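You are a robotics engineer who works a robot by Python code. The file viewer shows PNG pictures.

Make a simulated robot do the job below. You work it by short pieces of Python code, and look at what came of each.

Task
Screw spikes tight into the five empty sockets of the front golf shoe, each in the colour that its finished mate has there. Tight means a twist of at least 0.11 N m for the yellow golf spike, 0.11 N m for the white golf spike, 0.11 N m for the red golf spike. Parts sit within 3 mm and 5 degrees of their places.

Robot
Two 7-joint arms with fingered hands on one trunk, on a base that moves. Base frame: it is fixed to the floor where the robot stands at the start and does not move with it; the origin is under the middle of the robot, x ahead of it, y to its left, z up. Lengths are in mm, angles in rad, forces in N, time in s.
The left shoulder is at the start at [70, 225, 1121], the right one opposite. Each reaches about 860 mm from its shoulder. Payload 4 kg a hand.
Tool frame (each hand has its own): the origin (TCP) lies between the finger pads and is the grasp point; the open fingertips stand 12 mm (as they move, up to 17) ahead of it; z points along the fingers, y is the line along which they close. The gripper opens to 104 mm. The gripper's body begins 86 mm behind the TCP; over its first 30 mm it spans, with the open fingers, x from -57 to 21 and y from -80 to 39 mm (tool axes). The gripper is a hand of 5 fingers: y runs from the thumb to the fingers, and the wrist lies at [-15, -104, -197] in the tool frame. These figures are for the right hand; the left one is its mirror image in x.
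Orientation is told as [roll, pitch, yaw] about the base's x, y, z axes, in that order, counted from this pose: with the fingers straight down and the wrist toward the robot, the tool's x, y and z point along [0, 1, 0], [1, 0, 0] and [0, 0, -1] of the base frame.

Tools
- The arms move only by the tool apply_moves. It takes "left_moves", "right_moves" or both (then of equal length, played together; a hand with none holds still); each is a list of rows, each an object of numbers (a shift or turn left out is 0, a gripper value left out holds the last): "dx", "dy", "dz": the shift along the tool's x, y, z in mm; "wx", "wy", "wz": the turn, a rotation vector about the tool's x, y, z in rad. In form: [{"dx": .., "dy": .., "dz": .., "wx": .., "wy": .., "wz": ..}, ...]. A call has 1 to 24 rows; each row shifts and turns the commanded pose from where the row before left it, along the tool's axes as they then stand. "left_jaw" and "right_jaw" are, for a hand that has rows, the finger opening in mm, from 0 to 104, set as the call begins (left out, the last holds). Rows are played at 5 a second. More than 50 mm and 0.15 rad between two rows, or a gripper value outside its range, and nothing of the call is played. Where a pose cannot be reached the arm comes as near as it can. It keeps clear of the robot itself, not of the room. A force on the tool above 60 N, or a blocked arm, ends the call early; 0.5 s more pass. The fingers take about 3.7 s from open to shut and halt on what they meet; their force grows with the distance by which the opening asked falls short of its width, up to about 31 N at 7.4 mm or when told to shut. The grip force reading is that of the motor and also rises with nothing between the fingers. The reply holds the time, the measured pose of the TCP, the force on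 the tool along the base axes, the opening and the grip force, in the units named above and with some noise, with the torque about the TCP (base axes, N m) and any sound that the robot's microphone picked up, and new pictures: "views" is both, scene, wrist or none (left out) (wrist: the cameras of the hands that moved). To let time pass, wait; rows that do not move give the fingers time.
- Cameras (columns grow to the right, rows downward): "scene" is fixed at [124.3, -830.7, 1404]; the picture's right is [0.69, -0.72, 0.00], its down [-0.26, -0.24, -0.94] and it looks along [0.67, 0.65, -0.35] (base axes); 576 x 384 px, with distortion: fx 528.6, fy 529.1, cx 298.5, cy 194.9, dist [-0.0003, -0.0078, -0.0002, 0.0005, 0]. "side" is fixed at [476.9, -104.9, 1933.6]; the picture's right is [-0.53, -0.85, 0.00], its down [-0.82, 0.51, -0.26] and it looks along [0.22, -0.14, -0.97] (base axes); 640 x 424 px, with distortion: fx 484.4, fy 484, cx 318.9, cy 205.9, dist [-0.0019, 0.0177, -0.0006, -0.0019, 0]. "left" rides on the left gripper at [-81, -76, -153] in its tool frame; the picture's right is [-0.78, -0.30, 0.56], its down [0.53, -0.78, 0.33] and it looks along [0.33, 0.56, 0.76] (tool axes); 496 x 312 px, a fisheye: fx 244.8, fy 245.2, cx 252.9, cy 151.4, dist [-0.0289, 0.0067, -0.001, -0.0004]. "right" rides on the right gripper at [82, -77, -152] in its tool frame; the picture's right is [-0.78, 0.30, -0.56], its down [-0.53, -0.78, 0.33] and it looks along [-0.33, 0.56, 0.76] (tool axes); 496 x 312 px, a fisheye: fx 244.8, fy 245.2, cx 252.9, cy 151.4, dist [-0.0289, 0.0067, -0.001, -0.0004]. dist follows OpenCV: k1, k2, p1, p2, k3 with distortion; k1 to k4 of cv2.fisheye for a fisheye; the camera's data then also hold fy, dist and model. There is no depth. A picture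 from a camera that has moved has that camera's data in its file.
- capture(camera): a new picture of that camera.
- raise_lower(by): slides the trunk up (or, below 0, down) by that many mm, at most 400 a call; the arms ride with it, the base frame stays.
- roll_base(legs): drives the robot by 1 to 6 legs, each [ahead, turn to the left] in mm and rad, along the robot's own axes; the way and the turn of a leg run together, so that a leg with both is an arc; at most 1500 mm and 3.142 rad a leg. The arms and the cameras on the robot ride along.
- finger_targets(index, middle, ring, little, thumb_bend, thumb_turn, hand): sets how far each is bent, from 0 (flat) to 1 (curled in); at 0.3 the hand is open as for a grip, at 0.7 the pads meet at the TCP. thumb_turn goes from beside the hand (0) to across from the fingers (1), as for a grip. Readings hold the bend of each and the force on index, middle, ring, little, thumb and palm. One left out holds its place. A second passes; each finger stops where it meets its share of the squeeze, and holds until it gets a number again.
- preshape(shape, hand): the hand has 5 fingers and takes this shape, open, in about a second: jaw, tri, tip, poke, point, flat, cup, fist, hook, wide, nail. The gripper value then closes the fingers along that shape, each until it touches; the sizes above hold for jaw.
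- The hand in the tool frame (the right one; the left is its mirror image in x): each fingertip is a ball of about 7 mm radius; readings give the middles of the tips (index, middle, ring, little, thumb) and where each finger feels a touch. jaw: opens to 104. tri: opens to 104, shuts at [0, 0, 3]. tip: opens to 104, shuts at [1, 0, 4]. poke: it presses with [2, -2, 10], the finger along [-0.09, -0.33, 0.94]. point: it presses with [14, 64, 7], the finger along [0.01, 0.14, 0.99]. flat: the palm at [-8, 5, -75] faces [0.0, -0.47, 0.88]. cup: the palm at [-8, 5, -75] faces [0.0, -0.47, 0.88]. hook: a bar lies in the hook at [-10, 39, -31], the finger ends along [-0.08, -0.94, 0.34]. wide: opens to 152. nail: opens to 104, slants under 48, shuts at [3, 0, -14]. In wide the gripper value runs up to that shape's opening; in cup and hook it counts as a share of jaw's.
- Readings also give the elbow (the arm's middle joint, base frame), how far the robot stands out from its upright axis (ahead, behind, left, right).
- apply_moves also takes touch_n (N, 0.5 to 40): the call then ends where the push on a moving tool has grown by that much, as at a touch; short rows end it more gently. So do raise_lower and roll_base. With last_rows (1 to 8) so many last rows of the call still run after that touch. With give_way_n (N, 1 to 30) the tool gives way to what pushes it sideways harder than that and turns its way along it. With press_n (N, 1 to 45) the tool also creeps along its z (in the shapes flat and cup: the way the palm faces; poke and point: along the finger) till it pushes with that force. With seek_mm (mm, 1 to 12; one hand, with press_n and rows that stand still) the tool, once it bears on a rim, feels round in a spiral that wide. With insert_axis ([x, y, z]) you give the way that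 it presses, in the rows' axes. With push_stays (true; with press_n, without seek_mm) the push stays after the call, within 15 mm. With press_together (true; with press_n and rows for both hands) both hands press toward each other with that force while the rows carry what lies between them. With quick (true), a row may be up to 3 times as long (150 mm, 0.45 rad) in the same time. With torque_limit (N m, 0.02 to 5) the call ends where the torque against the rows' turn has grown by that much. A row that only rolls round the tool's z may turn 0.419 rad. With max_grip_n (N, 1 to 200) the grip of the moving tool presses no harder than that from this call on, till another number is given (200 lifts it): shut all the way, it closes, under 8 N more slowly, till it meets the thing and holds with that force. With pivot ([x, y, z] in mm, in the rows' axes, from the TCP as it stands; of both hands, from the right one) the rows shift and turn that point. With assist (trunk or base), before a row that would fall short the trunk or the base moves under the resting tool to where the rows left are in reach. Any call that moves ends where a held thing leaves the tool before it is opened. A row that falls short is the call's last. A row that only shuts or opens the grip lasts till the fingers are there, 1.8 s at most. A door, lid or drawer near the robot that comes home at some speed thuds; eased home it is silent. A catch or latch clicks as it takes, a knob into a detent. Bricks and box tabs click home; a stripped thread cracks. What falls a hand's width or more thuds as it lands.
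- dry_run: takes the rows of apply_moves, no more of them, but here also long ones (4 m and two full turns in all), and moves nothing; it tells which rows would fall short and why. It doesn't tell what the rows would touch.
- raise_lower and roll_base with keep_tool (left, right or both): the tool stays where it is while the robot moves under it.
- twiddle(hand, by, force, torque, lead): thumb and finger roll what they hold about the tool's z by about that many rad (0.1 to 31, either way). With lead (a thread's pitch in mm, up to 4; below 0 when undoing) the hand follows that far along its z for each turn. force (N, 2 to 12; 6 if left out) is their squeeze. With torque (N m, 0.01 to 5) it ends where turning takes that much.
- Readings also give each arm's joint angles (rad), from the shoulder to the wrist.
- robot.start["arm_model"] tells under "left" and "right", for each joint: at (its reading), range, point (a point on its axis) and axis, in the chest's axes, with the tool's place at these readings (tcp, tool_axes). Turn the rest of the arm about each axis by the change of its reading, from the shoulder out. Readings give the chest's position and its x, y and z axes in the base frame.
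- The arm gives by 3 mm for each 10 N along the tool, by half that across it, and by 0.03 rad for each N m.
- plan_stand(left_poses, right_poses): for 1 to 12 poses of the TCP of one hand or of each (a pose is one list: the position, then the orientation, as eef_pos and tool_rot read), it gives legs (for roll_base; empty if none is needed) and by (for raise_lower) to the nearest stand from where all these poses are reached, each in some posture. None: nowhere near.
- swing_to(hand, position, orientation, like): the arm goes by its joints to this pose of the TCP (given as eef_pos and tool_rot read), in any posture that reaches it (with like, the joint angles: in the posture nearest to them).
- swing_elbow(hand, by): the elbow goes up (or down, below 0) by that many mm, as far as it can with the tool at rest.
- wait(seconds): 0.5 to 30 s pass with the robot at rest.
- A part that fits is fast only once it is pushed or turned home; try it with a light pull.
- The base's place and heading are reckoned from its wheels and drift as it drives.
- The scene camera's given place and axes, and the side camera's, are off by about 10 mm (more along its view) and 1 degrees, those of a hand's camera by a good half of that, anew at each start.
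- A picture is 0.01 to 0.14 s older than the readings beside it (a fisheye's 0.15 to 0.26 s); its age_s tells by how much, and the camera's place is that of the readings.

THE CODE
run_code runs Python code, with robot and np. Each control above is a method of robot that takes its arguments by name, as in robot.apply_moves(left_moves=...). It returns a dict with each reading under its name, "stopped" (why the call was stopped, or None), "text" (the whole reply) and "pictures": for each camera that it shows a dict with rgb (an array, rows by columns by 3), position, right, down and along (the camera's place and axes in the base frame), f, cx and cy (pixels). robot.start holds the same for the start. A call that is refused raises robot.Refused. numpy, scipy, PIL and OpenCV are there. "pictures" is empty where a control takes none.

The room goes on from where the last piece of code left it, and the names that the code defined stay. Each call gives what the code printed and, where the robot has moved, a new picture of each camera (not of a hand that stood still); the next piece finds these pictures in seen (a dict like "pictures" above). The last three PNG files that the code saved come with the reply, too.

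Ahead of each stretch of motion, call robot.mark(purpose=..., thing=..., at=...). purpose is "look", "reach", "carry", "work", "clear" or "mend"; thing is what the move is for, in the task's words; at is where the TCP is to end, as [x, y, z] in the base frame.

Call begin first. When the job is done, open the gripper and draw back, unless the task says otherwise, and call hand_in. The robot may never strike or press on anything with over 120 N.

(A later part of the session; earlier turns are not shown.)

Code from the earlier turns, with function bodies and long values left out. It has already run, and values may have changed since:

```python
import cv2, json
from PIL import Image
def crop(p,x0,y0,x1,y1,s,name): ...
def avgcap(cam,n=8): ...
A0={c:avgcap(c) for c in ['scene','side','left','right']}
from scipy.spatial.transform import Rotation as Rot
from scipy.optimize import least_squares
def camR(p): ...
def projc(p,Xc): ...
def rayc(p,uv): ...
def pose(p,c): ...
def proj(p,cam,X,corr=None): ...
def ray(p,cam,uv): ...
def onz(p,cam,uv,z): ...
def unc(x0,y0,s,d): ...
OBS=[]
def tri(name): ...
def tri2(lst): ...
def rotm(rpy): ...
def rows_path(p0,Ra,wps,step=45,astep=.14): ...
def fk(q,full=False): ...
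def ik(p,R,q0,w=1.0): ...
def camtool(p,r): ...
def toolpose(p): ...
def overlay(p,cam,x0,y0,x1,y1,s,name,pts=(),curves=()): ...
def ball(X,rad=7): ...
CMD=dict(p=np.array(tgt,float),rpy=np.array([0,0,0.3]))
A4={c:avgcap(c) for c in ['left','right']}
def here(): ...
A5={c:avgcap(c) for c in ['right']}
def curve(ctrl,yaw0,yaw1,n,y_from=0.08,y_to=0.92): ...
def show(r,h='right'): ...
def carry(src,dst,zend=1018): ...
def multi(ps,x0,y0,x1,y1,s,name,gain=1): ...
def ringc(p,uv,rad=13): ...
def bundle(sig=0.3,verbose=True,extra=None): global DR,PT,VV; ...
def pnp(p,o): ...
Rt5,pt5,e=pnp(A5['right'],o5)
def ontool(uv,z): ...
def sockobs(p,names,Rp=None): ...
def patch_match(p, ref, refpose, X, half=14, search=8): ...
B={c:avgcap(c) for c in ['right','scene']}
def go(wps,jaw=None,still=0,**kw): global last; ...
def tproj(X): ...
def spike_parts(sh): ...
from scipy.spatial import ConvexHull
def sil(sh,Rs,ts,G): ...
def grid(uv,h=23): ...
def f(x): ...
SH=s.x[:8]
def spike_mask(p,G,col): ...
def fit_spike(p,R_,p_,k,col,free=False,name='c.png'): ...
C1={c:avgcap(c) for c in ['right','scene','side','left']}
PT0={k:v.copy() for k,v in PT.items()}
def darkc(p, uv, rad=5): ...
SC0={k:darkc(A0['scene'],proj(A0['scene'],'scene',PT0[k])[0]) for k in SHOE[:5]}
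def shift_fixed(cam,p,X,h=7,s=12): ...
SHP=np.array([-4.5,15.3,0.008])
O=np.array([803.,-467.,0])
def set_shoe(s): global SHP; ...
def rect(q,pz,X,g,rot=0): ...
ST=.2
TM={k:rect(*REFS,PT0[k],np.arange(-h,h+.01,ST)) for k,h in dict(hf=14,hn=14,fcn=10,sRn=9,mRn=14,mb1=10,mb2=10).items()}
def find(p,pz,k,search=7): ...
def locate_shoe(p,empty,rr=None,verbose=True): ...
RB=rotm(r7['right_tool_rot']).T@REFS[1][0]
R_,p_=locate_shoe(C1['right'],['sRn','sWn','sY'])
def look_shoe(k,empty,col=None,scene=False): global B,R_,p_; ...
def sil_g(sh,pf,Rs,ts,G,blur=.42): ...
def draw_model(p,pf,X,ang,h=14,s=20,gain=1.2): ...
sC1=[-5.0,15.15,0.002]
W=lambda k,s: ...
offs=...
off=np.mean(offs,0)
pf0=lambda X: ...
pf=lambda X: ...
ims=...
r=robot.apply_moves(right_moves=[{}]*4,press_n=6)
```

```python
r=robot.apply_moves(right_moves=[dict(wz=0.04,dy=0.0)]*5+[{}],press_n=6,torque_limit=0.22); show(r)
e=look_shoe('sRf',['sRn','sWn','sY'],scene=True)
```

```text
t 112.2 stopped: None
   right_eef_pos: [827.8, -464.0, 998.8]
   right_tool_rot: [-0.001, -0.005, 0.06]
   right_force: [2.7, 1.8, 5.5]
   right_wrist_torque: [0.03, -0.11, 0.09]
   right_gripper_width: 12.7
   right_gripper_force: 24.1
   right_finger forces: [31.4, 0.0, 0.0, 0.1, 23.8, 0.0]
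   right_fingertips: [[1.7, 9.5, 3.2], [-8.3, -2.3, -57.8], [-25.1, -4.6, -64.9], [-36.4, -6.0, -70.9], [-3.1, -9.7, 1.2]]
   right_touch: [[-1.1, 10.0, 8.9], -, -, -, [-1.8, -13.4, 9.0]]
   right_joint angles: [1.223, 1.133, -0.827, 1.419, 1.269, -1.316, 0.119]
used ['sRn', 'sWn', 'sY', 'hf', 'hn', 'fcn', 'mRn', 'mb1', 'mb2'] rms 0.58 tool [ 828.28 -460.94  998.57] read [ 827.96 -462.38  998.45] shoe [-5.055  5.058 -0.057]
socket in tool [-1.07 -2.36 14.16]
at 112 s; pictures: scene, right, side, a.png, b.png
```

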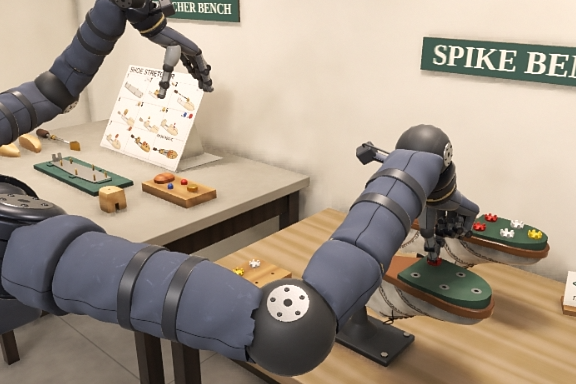

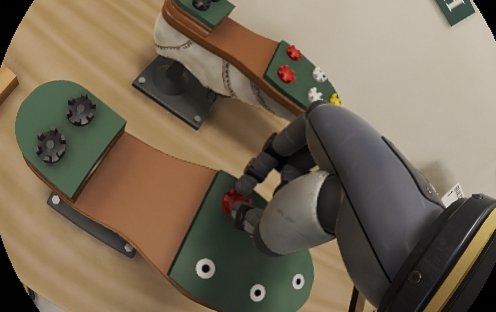

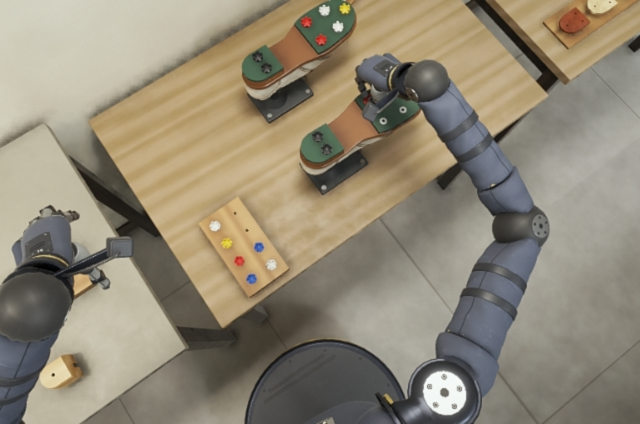

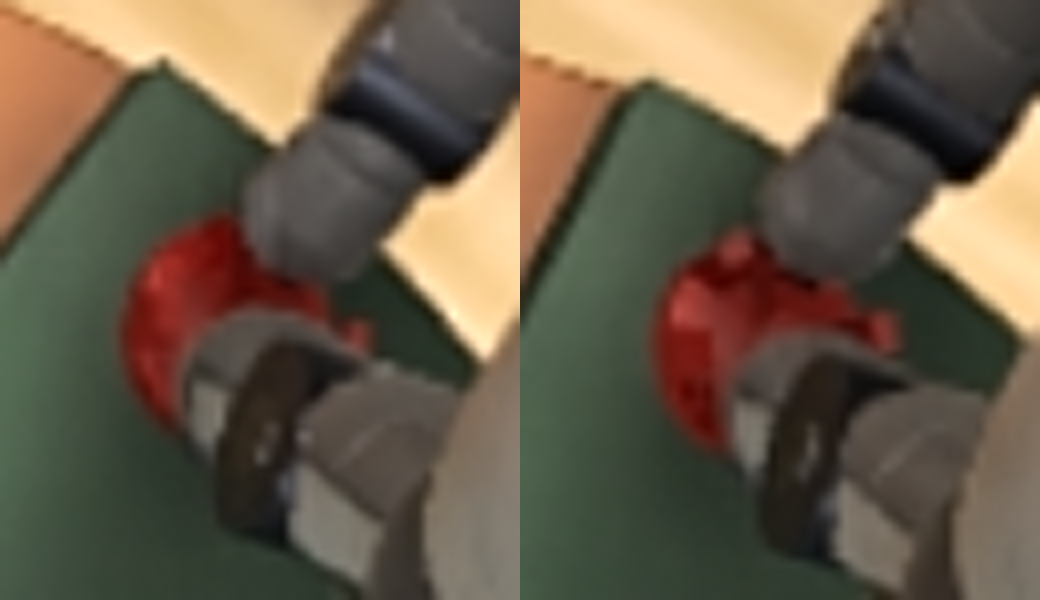

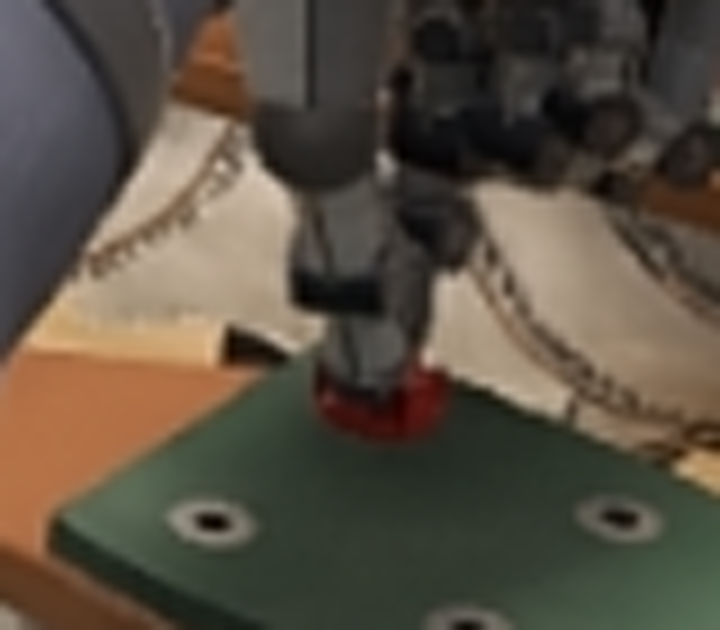

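```python
r=robot.apply_moves(right_moves=[dict(wz=0.035,dx=-0.3)]*6+[{}],press_n=6,torque_limit=0.08); show(r)
e=look_shoe('sRf',['sRn','sWn','sY'],scene=True)
crop(B['right'],400,150,496,230,8,'c.png')
```

```text
t 114.2 stopped: None
   right_eef_pos: [828.3, -463.9, 998.7]
   right_tool_rot: [0.006, -0.009, -0.147]
   right_force: [3.7, 3.5, 6.1]
   right_wrist_torque: [0.03, -0.1, 0.16]
   right_gripper_width: 12.3
   right_gripper_force: 24.2
   right_finger forces: [26.9, 0.0, 0.0, 0.0, 21.7, 0.1]
   right_fingertips: [[2.0, 9.3, 2.1], [-8.3, -2.3, -57.8], [-25.1, -4.6, -64.9], [-36.4, -6.0, -70.9], [-4.8, -10.2, 0.7]]
   right_touch: [[-1.3, 9.0, 8.7], -, -, -, [-5.3, -12.0, 8.8]]
   right_joint angles: [1.223, 1.131, -0.843, 1.48, 1.134, -1.351, 0.382]
used ['sRn', 'sWn', 'sY', 'hf', 'hn', 'mRn', 'mb1', 'mb2'] rms 0.55 tool [ 828.79 -462.16  998.83] read [ 828.35 -462.61  998.37] shoe [-5.164  3.048 -0.047]
socket in tool [-2.23 -2.68 14.4 ]
at 114 s; pictures: scene, right, side, a.png, b.png, c.png
```

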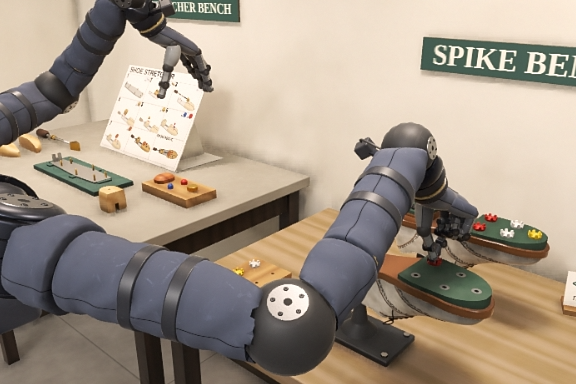

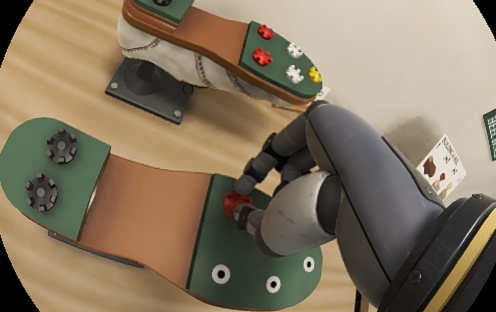

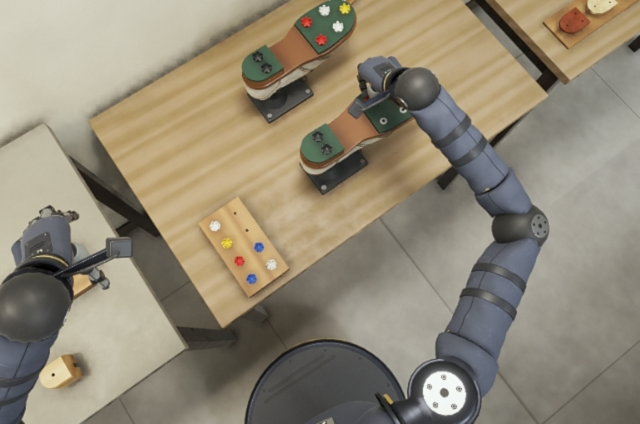

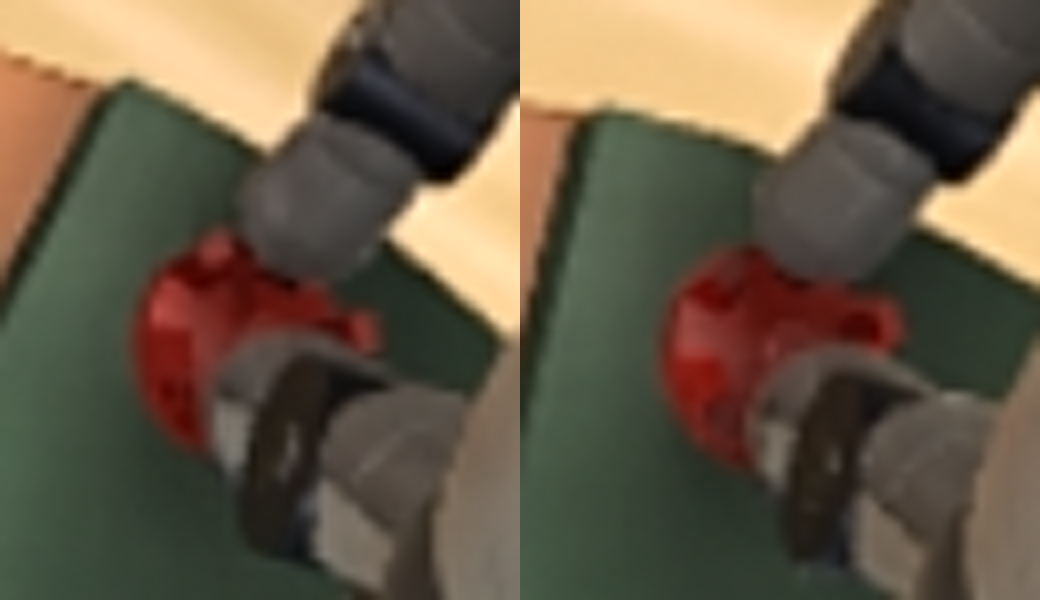

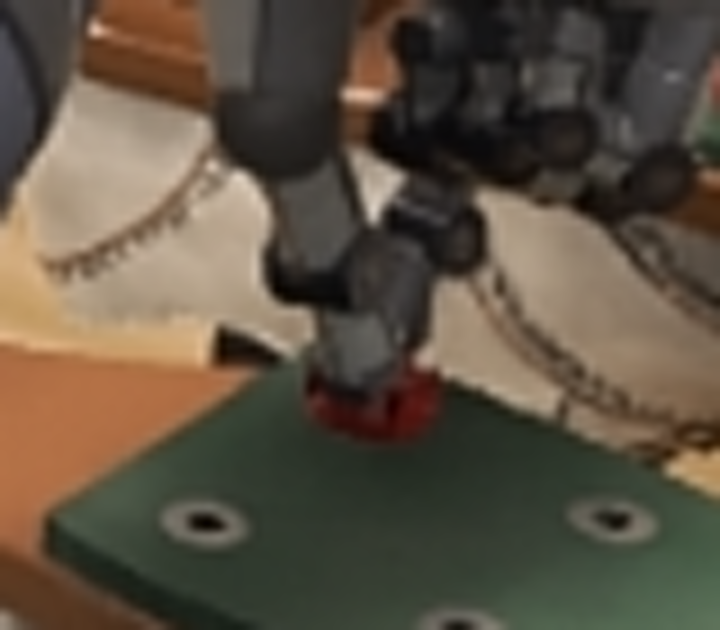

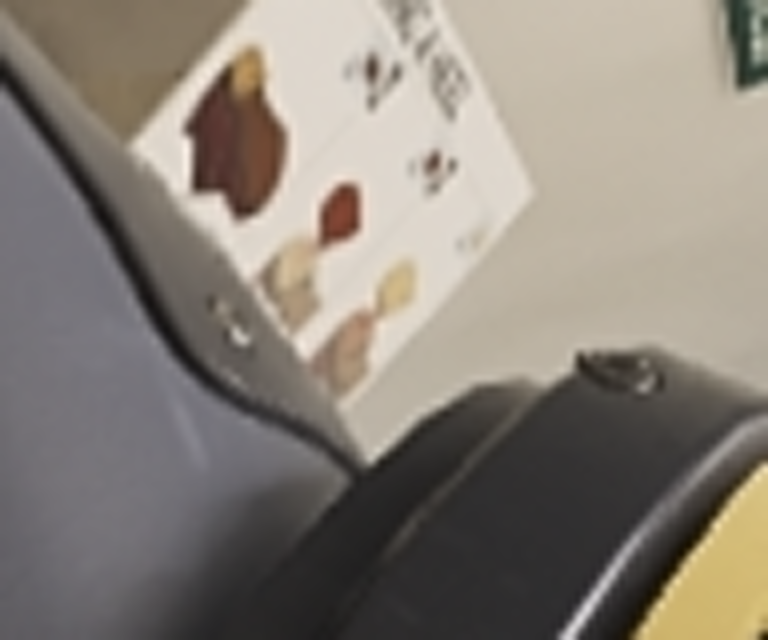

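```python
def hold(n=2):
    global r
    T=[r['right_wrist_torque'][2]]
    for _ in range(n):
        r=robot.wait(seconds=0.5);T.append(r['right_wrist_torque'][2])
    print('twist',T,'force',r.get('right_mean force'),[l for l in r['text'].split('\n') if 'touch' in l or 'sound' in l]);return np.mean(T)
hold(3)
```

```text
twist [0.16, 0.15, 0.16, 0.14] force [3.27, 3.5, 5.24] ['right_touch: [[-0.7, 9.5, 8.9], -, -, -, [-4.7, -13.6, 9.2]]']
at 116 s; pictures: scene, side
```

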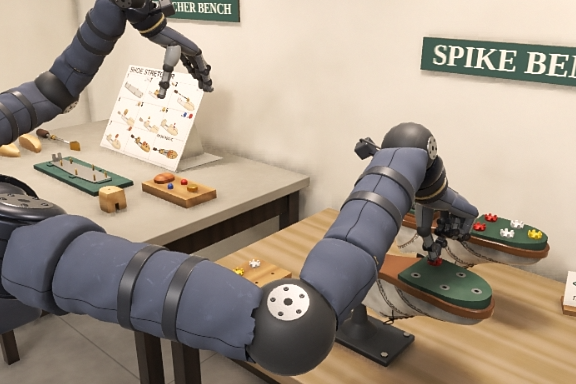

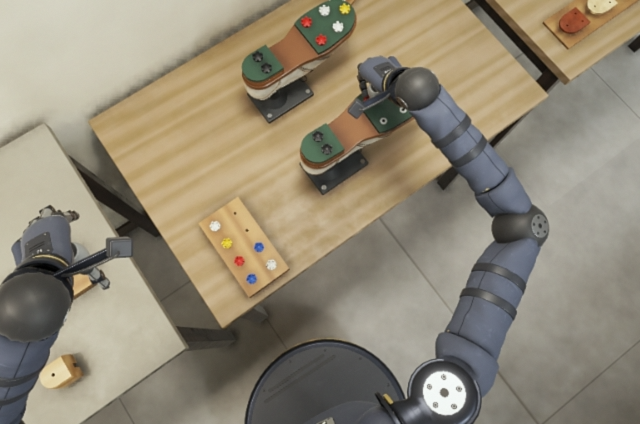

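```python
robot.mark(purpose='clear',thing='red golf spike',at=[828,-464,1020])
r=robot.apply_moves(right_moves=[{},dict(dz=-0.5),dict(dz=-1),dict(dz=-3),dict(dz=-7),dict(dz=-8),dict(dz=-3),{}],right_jaw=34); show(r)
e=look_shoe('sRf',['sRn','sWn','sY'],'R',scene=True)
fit_spike(B['right'],R_,p_,'sRf','R',True);
```

```text
t 118.2 stopped: None
   right_eef_pos: [826.3, -465.8, 1017.0]
   right_tool_rot: [-0.001, -0.004, -0.156]
   right_force: [0.9, -0.3, 0.8]
   right_wrist_torque: [-0.02, 0.02, 0.01]
   right_gripper_width: 33.4
   right_gripper_force: 0.0
   right_finger forces: [0.0, 0.1, 0.0, 0.1, 0.0, 0.0]
   right_fingertips: [[0.5, 24.3, 3.8], [-8.4, -4.2, -47.7], [-24.6, -7.1, -55.3], [-36.0, -7.7, -61.9], [0.4, -24.2, 3.6]]
   right_joint angles: [1.264, 1.119, -0.833, 1.471, 1.127, -1.408, 0.375]
used ['sRn', 'sWn', 'hf', 'mRn', 'mb1', 'mb2'] rms 0.56 tool [ 826.28 -464.62 1016.73] read [ 826.66 -465.27 1017.27] shoe [-5.466  2.01  -0.051]
socket in tool [-0.49 -0.68 32.34]
sRf gap 1.42 leg angle 4.8 tilt [-0. -0.] xy [-0.03  0.01] cost 20.9
sRf gap 1.91 leg angle 5.6 tilt [-4.  -4.4] xy [-0.01  0.02] cost 20.0
at 118 s; pictures: scene, right, side, a.png, b.png, c.png
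```

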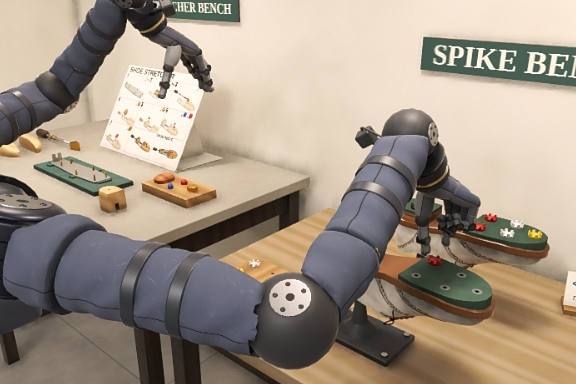

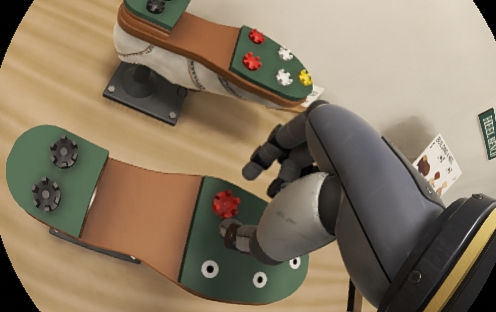

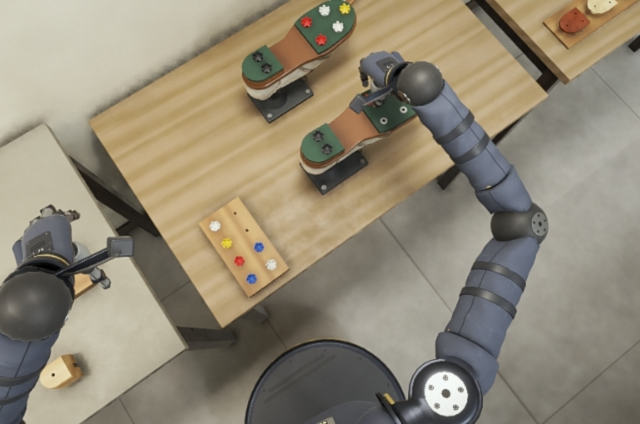

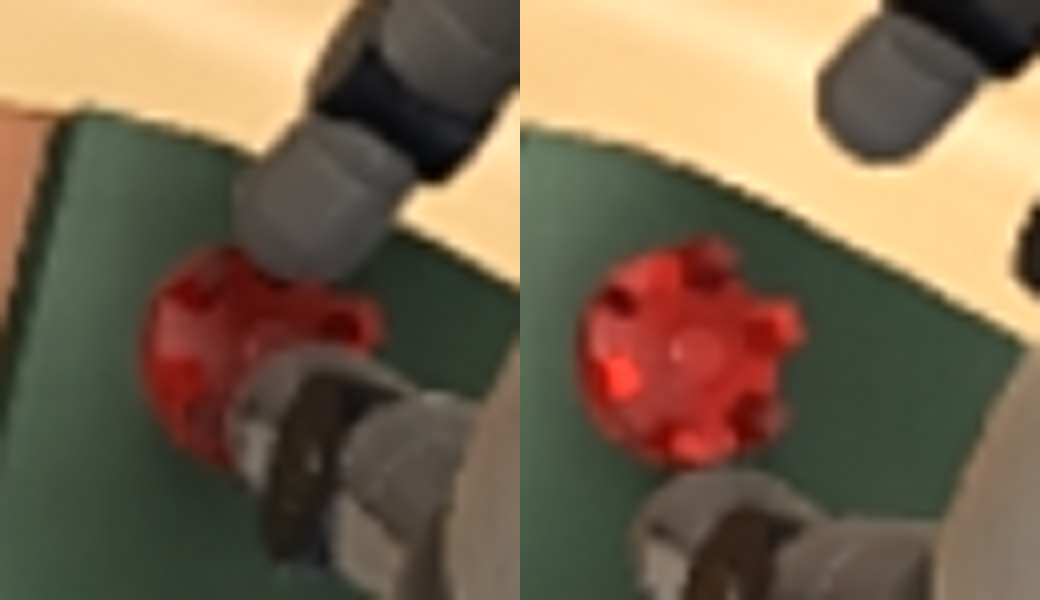

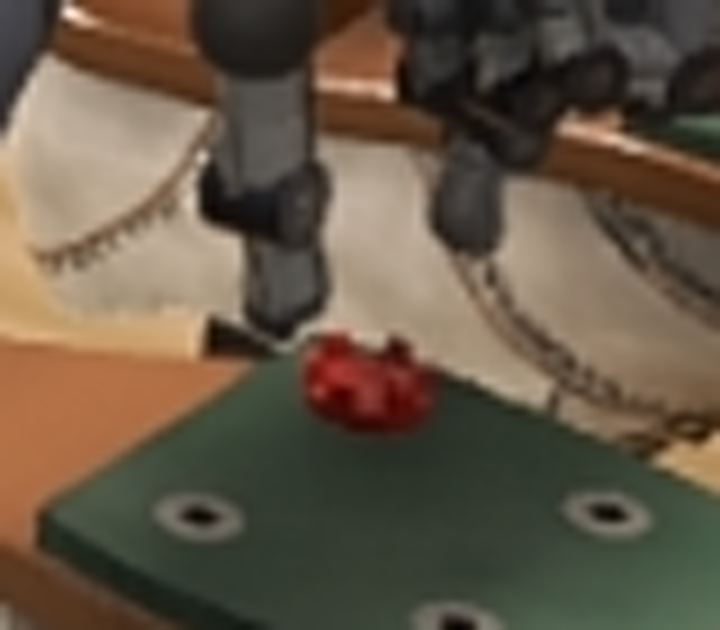

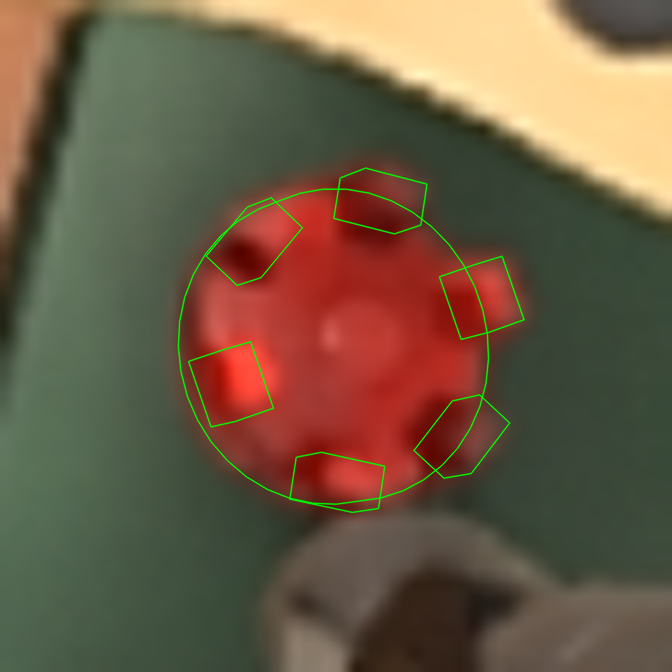

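```python
def redness(c):
    return np.clip((c[:,0]-c[:,1])/(np.percentile(c[:,0]-c[:,1],93)*.75),0,1)
def joint(views,X0,ang0,maskf=redness):
    D=[]
    for p,pf,h in views:
        G=grid(pf(X0+[0,0,4])[0],h);D.append((pf,G,maskf(p['rgbf'][G[:,1],G[:,0]])))
    def f(x):
        sh=SH.copy();Rs=Rot.from_rotvec([x[4],x[5],0]).as_matrix()@Rot.from_rotvec([0,0,x[3]]).as_matrix()
        sh[0]+=x[6];sh[4]+=x[7];sh[5]+=x[8]
        return np.r_[np.concatenate([sil_g(sh,pf,Rs,X0+x[:3],G)-m for pf,G,m in D]),x[6:]/.5]
    s=min((least_squares(f,[0,0,0,a,0,0,0,0,0],x_scale=[1,1,1,.1,.1,.1,1,1,1],max_nfev=20) for a in ang0),key=lambda s:s.cost)
    print('xyz',s.x[:3].round(2),'ang',np.degrees(s.x[3]).round(1),'tilt',np.degrees(s.x[4:6]).round(1),s.x[6:].round(2),round(s.cost,1));return s.x
off=np.mean([darkc(B['scene'],proj(A0['scene'],'scene',PT[k])[0])-proj(A0['scene'],'scene',PT[k])[0] for k in('sRn','sWn','sY')],0);print(off)
pfs=lambda X:proj(A0['scene'],'scene',X)+off
pfh=lambda X:tproj((X-p_)@R_)
joint([(B['right'],pfh,19),(B['scene'],pfs,11)],PT['sRf'],[.09])
joint([(B['right'],pfh,12),(A0['scene'],pf0,8)],np.r_[PT['mRn'][:2],984.4],[.06,.58])
joint([(A4['right'],lambda X,P_=pnp(A4['right'],OBS[8][2]):tproj((X-P_[1])@P_[0]),20),(A0['scene'],pf0,9)],np.r_[PT['R2'][:2],824.4],[.06],lambda c:np.clip((.62-c[:,1]/(c[:,0]+1))/.36,0,1))
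ims=[draw_model(B['scene'],pfs,PT['sRf'],np.radians(5),s=18),draw_model(A0['scene'],pf0,np.r_[PT0['mRn'][:2],984.4],.58,s=18)]
Image.fromarray(np.hstack(ims)).save('a.png')
```

```text
[-0.17367642 -0.28725976]
xyz [0.36 0.08 1.44] ang 6.8 tilt [ 4.6 -3.8] [ 0.24 -0.2   0.01] 14.3
xyz [-1.25  0.42  1.54] ang 32.7 tilt [0.9 0.9] [-0.   -0.24 -0.07] 7.8
xyz [ 0.07 -0.42  0.39] ang 2.8 tilt [-3.4  2.5] [ 0.12 -0.24 -0.02] 8.5
at 118 s; pictures: a.png
```

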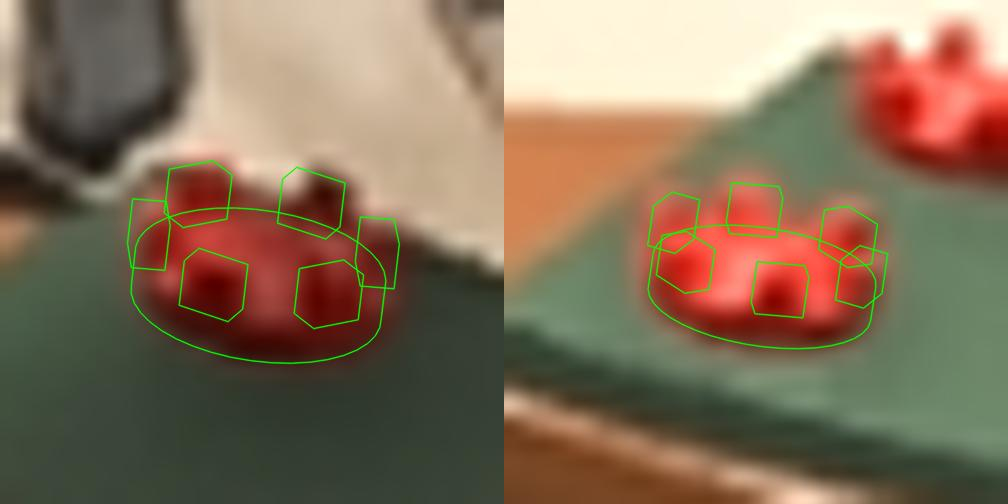

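```python
BLOCK=['W1','Y','R1','B1','B2','W2']
for k in BLOCK: TM[k]=rect(A5['right'],(Rt5,pt5),PT[k],np.arange(-14,14.01,ST))
def sync(rpy=None):
    CMD['p']=(np.array(r['right_eef_pos'])+here()[1])/2
    CMD['rpy']=np.array(r['right_tool_rot'] if rpy is None else rpy,float)
def fetch_path(k,zend=838):
    a=CMD['p'];b=PT[k]
    ctrl=[a,[a[0],a[1],1050],[a[0]*.9+b[0]*.1,a[1]+70,1052],[b[0]*.55+a[0]*.45,-235,1052],[b[0]*.85+a[0]*.15,b[1]-30,1015],[b[0],b[1],925],[b[0],b[1],875],[b[0],b[1],zend]]
    return curve(ctrl,CMD['rpy'][2],0.58,20)
def look_block(k):
    global B,R_,p_
    B={'right':avgcap('right',4)};p=B['right']
    Rr=rotm(r['right_tool_rot'])@RB;pr=(np.array(r['right_eef_pos'])+toolpose(p)[1])/2
    o={}
    for j in BLOCK:
        uv0=tproj((PT[j]-pr)@Rr)[0]
        if 15<uv0[0]<480 and 15<uv0[1]<295:
            uv,mx=find(p,(Rr,pr),j)
            if mx>.72:o[j]=uv
    X=np.array([PT[j] for j in o]);U=np.array(list(o.values()))
    f=lambda x:np.r_[((tproj((X-pr-x)@Rr)-U)/.4).ravel(),x/1.2]
    s=least_squares(f,np.zeros(3),loss='soft_l1');R_,p_=Rr,pr+s.x
    e=R_.T@(PT[k]-p_);print('used',list(o),'rms %.2f'%np.sqrt(np.mean(s.fun**2)),'tool',p_.round(2),'read',pr.round(2),'spike in tool',e.round(2))
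    Image.fromarray(draw_model(p,lambda X:tproj((X-p_)@R_),np.r_[PT[k][:2],824.4],.06,42,8,1.2)).save('a.png')
    return e
sync([-0.001,-0.002,-0.159])
w=fetch_path('R1')
d=robot.dry_run(right_moves=rows_path(CMD['p'],rotm(CMD['rpy']),w));print(d['text'].split('\n')[0])
if 'short' not in d['text']:
    robot.mark(purpose='reach',thing='red golf spike',at=[707.3,-53.3,834])
    r=go(w,still=1)
    e=look_block('R1')
```

```text
every row is in reach
t 122.6 stopped: None
   right_eef_pos: [706.8, -54.5, 837.6]
   right_tool_rot: [-0.001, 0.005, 0.578]
   right_force: [-0.1, 0.2, 0.8]
   right_wrist_torque: [0.01, 0.0, -0.02]
   right_gripper_width: 33.5
   right_gripper_force: 0.1
   right_finger forces: [0.0, 0.0, 0.0, 0.0, 0.0, 0.0]
   right_fingertips: [[0.5, 24.3, 3.8], [-8.4, -4.2, -47.7], [-24.6, -7.1, -55.3], [-36.0, -7.7, -61.9], [0.4, -24.2, 3.6]]
   right_joint angles: [1.002, 0.648, -1.199, 2.061, 0.759, -1.285, 0.721]
used ['B1'] rms 0.10 tool [706.24 -55.01 837.17] read [706.42 -54.82 837.2 ] spike in tool [0.89 1.89 8.48]
at 123 s; pictures: scene, right, side, a.png
```

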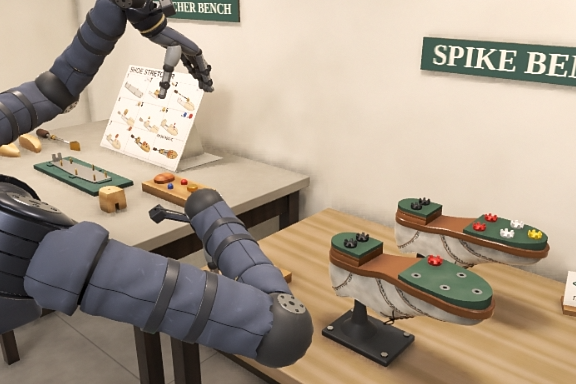

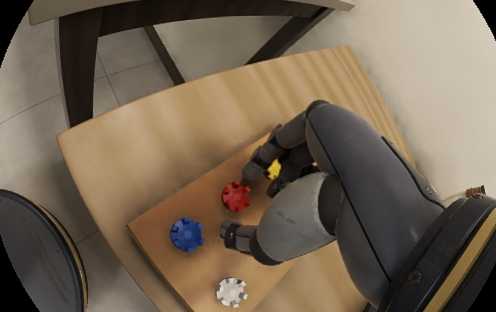

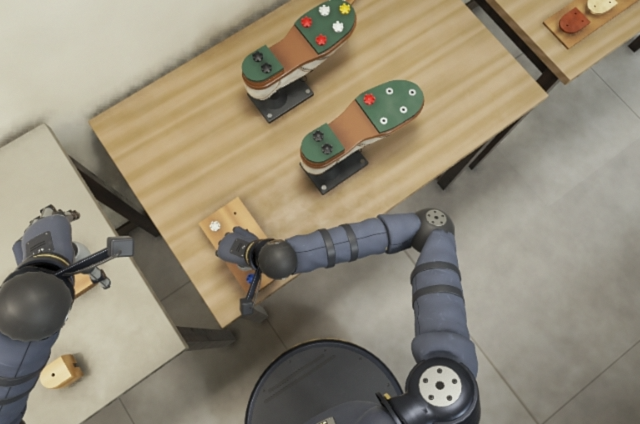

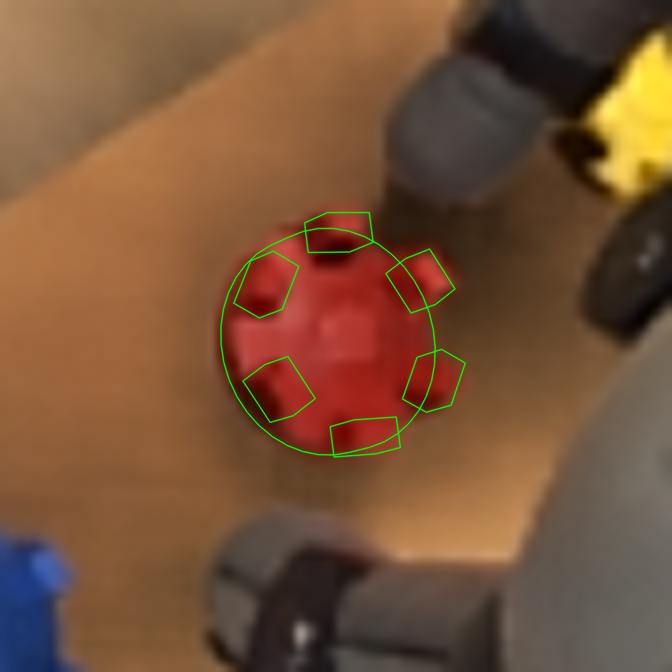

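```python
def pinch(e,gain=.8):
    global r
    d=np.array([(e[0]-0.1)*gain,(e[1]+0.3)*gain,e[2]-5.4])
    r=robot.apply_moves(right_moves=[dict(dx=float(d[0]),dy=float(d[1]),dz=float(d[2]*.6)),dict(dz=float(d[2]*.4))])
    CMD['p']+=rotm(CMD['rpy'])@d
    r=robot.apply_moves(right_moves=[{}],right_jaw=0,max_grip_n=12);show(r)
pinch(e)
e=look_block('R1')
```

```text
t 124.9 stopped: None
   right_eef_pos: [707.7, -51.8, 835.8]
   right_tool_rot: [-0.001, 0.005, 0.578]
   right_force: [0.0, 0.2, 0.7]
   right_mean force: [0.29, 0.22, 0.82]
   right_wrist_torque: [-0.01, 0.0, 0.05]
   right_gripper_width: 17.4
   right_gripper_force: 4.6
   right_finger forces: [6.3, 0.0, 0.0, 0.0, 5.7, 0.1]
   right_fingertips: [[-0.2, 15.0, 4.1], [-7.7, -4.3, -53.0], [-24.8, -7.1, -60.0], [-35.8, -8.3, -66.7], [0.3, -17.9, 2.8]]
   right_touch: [[0.1, 11.6, 4.4], -, -, -, [-0.7, -12.1, 3.7]]
   right_joint angles: [0.998, 0.641, -1.203, 2.053, 0.752, -1.283, 0.721]
used ['B1'] rms 0.26 tool [706.73 -52.78 835.04] read [707.28 -52.39 835.13] spike in tool [-0.7   0.24  6.35]
at 125 s; pictures: scene, right, side, a.png
```

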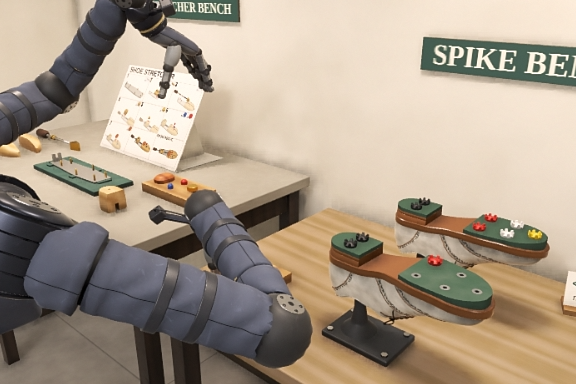

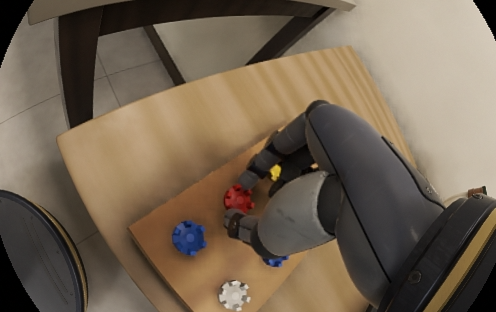

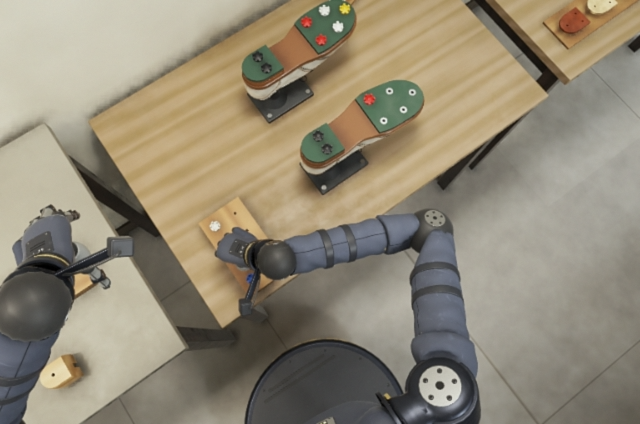

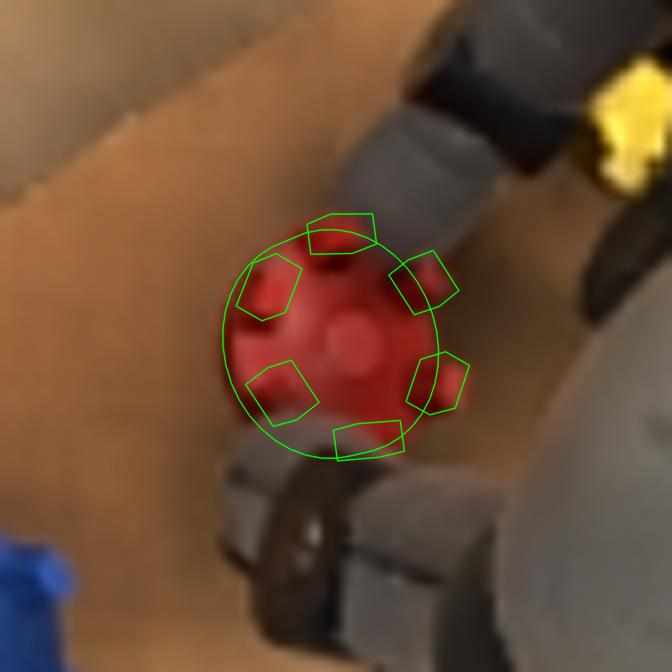

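```python
YS=0.3
def carry_to(k,thing,zend=1004):
    global r
    a=CMD['p'].copy();b=PT[k]+[-0.5,-1.0,0]
    ctrl=[a,a+[0,0,40],a+[0,0,90],[a[0]*.85+b[0]*.15,a[1]-30,1020],[a[0]*.55+b[0]*.45,-240,1056],[b[0]*.9+a[0]*.1,b[1]+70,1056],[b[0],b[1],1046],[b[0],b[1],zend]]
    w=curve(ctrl,0.58,YS,21)
    d=robot.dry_run(right_moves=rows_path(CMD['p'],rotm(CMD['rpy']),w));print(d['text'].split('\n')[0])
    assert 'short' not in d['text']
    robot.mark(purpose='carry',thing=thing,at=[float(b[0]),float(b[1]),997.])
    r=go(w,still=2,max_grip_n=10)
carry_to('sRn','red golf spike')
e=look_shoe('sRn',['sWf','sWn','sY'],scene=True)
def held(e,zu=9.9):
    Image.fromarray(draw_model(B['right'],lambda X:tproj(np.atleast_2d(X)*[1,-1,-1]),np.array([e[0],-e[1],-zu]),0,30,13,1.3)).save('c.png')
held(e,10.5)
```

```text
every row is in reach
t 129.7 stopped: None
   right_eef_pos: [769.6, -463.8, 1003.7]
   right_tool_rot: [-0.002, 0.001, 0.304]
   right_force: [0.5, -1.3, -0.1]
   right_mean force: [0.01, -0.44, 0.06]
   right_wrist_torque: [-0.02, 0.02, -0.01]
   right_gripper_width: 17.3
   right_gripper_force: 4.6
   right_finger forces: [3.7, 0.0, 0.0, 0.1, 3.5, 0.0]
   right_fingertips: [[-0.1, 15.9, 4.1], [-8.8, -3.4, -57.3], [-25.2, -4.7, -63.1], [-36.4, -6.5, -68.9], [0.3, -17.9, 2.8]]
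   right_touch: [[0.3, 11.1, 3.3], -, -, -, [-0.7, -12.4, 4.4]]
   right_joint angles: [1.1, 1.297, -0.73, 1.553, 1.508, -1.309, -0.124]
used ['mRn', 'mb1', 'mb2'] rms 0.41 tool [ 769.76 -463.89 1002.74] read [ 769.41 -463.62 1002.71] shoe [-5.466  2.01  -0.051]
socket in tool [-1.73 -0.46 18.32]
at 130 s; pictures: scene, right, side, a.png, b.png, c.png
```

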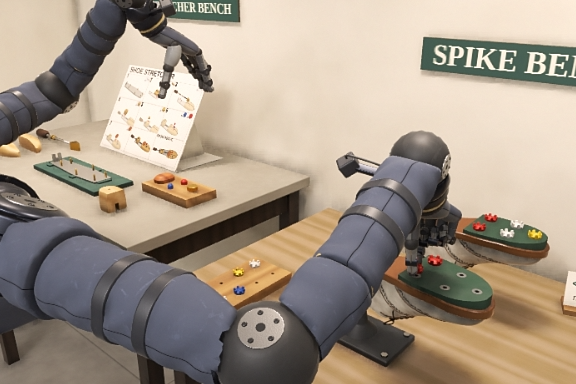

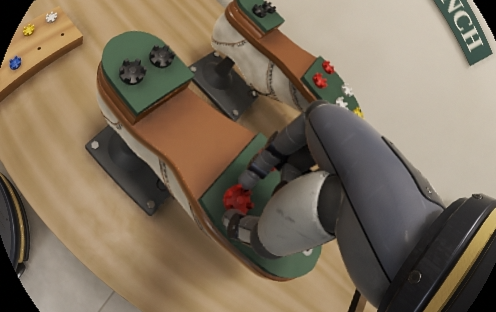

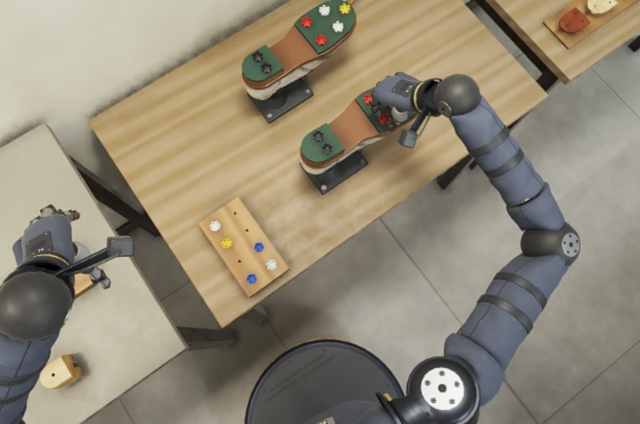

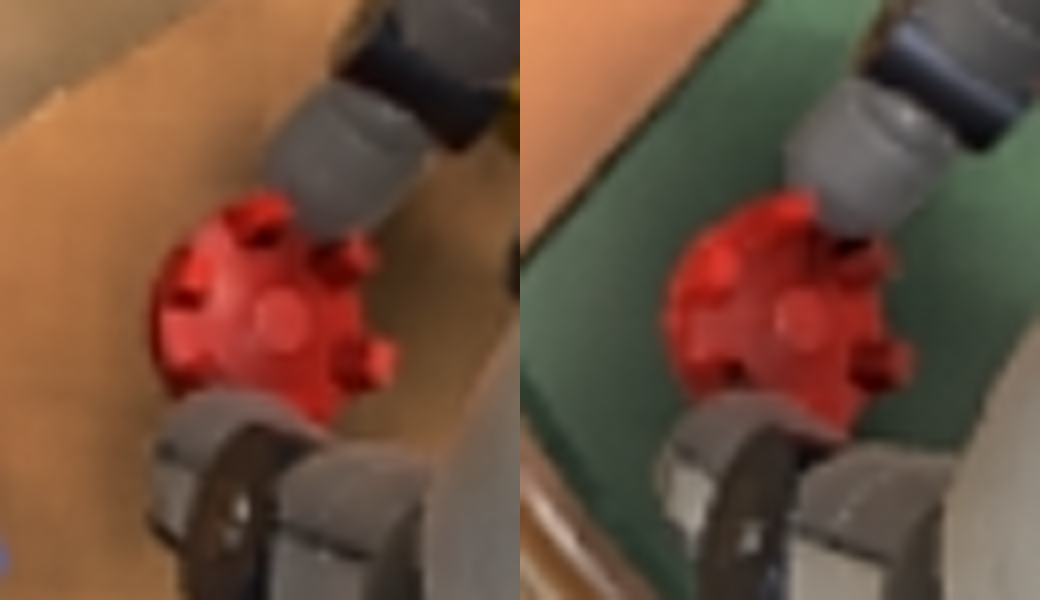

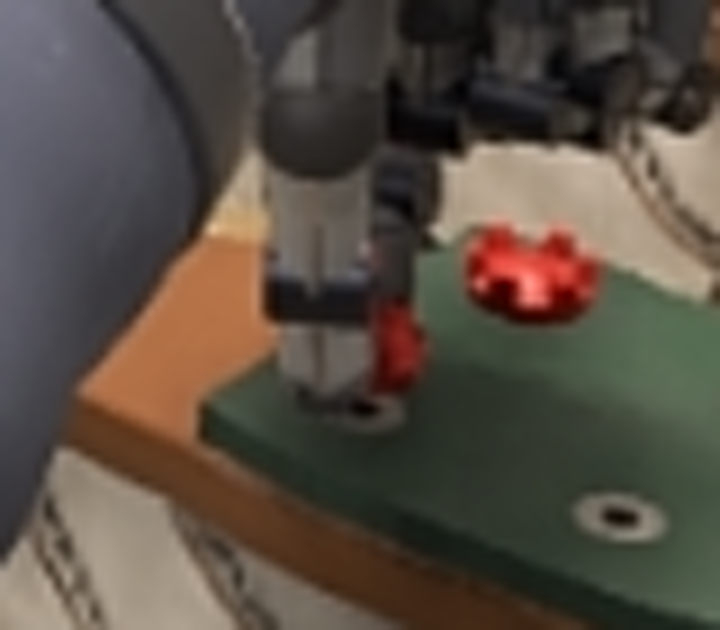

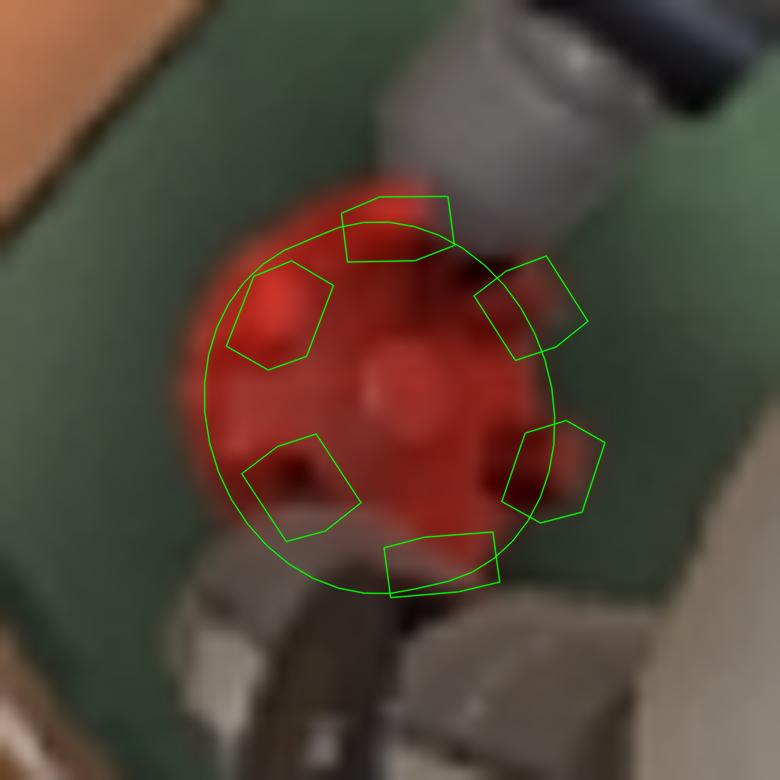

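```python
def retemplate():
    for k,h in dict(hf=14,hn=14,fcn=8,hcf=10,hcn=10,fcf=8).items():
        TM[k]=rect(B['right'],(R_,p_),PT[k],np.arange(-h,h+.01,ST))
HANDPOLY=np.array([(212,225),(235,205),(238,160),(270,118),(315,92),(380,125),(496,190),(496,312),(350,312),(325,250),(265,280),(215,255)],np.int32)
def locate_shoe(p,empty,rr=None,verbose=True):
    rr=rr or r
    R_=rotm(rr['right_tool_rot'])@RB;pr=(np.array(rr['right_eef_pos'])+toolpose(p)[1])/2+[0.2,0.7,-0.3]
    o={}
    for k in list(empty)+['hf','hn','fcn','fcf','hcf','hcn','mRn','mb1','mb2']:
        uv0=tproj((PT[k]-pr)@R_)[0]
        if (k[0]=='s' or k in TM) and 12<uv0[0]<480 and 10<uv0[1]<302 and cv2.pointPolygonTest(HANDPOLY,(float(uv0[0]),float(uv0[1])),True)<-6:
            uv,mx=find(p,(R_,pr),k)
            if mx>.85:o[k]=uv
    sg=np.array([.15 if k[0]=='s' else .2 if k[0]=='m' else .3 for k in o])[:,None];U=np.array(list(o.values()));s0=SHP.copy()
    def f(x):
        set_shoe(x[6:]);X=np.array([PT[k] for k in o])
        return np.r_[((tproj((X-pr-x[:3])@(Rot.from_rotvec(x[3:6]).as_matrix()@R_))-U)/sg).ravel(),x[:3]/.6,x[3:6]/.001,(x[6:]-s0)/[10,10,.1]]
    s=least_squares(f,np.r_[np.zeros(6),s0],loss='soft_l1',f_scale=2,x_scale=[1,1,1,.003,.003,.003,1,1,.01]);set_shoe(s.x[6:])
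    R_=Rot.from_rotvec(s.x[3:6]).as_matrix()@R_;p_=pr+s.x[:3]
    if verbose: print('used',list(o),'rms %.2f'%np.sqrt(np.mean(s.fun[:-9]**2)),'tool',p_.round(2),'read',pr.round(2),'shoe',SHP.round(3))
    return R_,p_
retemplate()
rows=[dict(dx=-1.2,dy=-0.45,dz=1.5),dict(dz=1.2)]+[dict(dz=0.7)]*9
r=robot.apply_moves(right_moves=rows,touch_n=1.5);show(r)
e=look_shoe('sRn',['sWf','sWn','sY'],scene=True);held(e,10.5)
```

```text
t 131.4 stopped: stopped in row 6 (right hand): the force on the tool changed by as much as was asked; the commanded pose now lies on the row's line, as far along as the tool got
   right_eef_pos: [769.7, -467.7, 1000.5]
   right_tool_rot: [-0.002, 0.001, 0.304]
   right_force: [0.7, -0.3, 0.1]
   right_wrist_torque: [0.01, 0.01, 0.01]
   right_gripper_width: 17.3
   right_gripper_force: 4.6
   right_finger forces: [4.3, 0.0, 0.0, 0.0, 3.6, 0.0]
   right_fingertips: [[-0.1, 15.9, 4.1], [-8.8, -3.4, -57.3], [-25.2, -4.7, -63.1], [-36.4, -6.5, -68.9], [0.3, -16.7, 3.7]]
   right_touch: [[0.3, 10.7, 4.7], -, -, -, [-0.8, -12.4, 3.6]]
   right_joint angles: [1.091, 1.304, -0.728, 1.548, 1.515, -1.3, -0.136]
   stopped in row 6 (right hand): the force on the tool changed by as much as was asked; the commanded pose now lies on the row's line, as far along as the tool got
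used ['hf', 'hn', 'fcn', 'hcf', 'hcn', 'mRn', 'mb1', 'mb2'] rms 1.55 tool [ 769.22 -467.6   999.86] read [ 768.74 -467.25  999.64] shoe [-5.849  1.755 -0.052]
socket in tool [ 1.54  0.74 15.44]
at 131 s; pictures: scene, right, side, a.png, b.png, c.png
```

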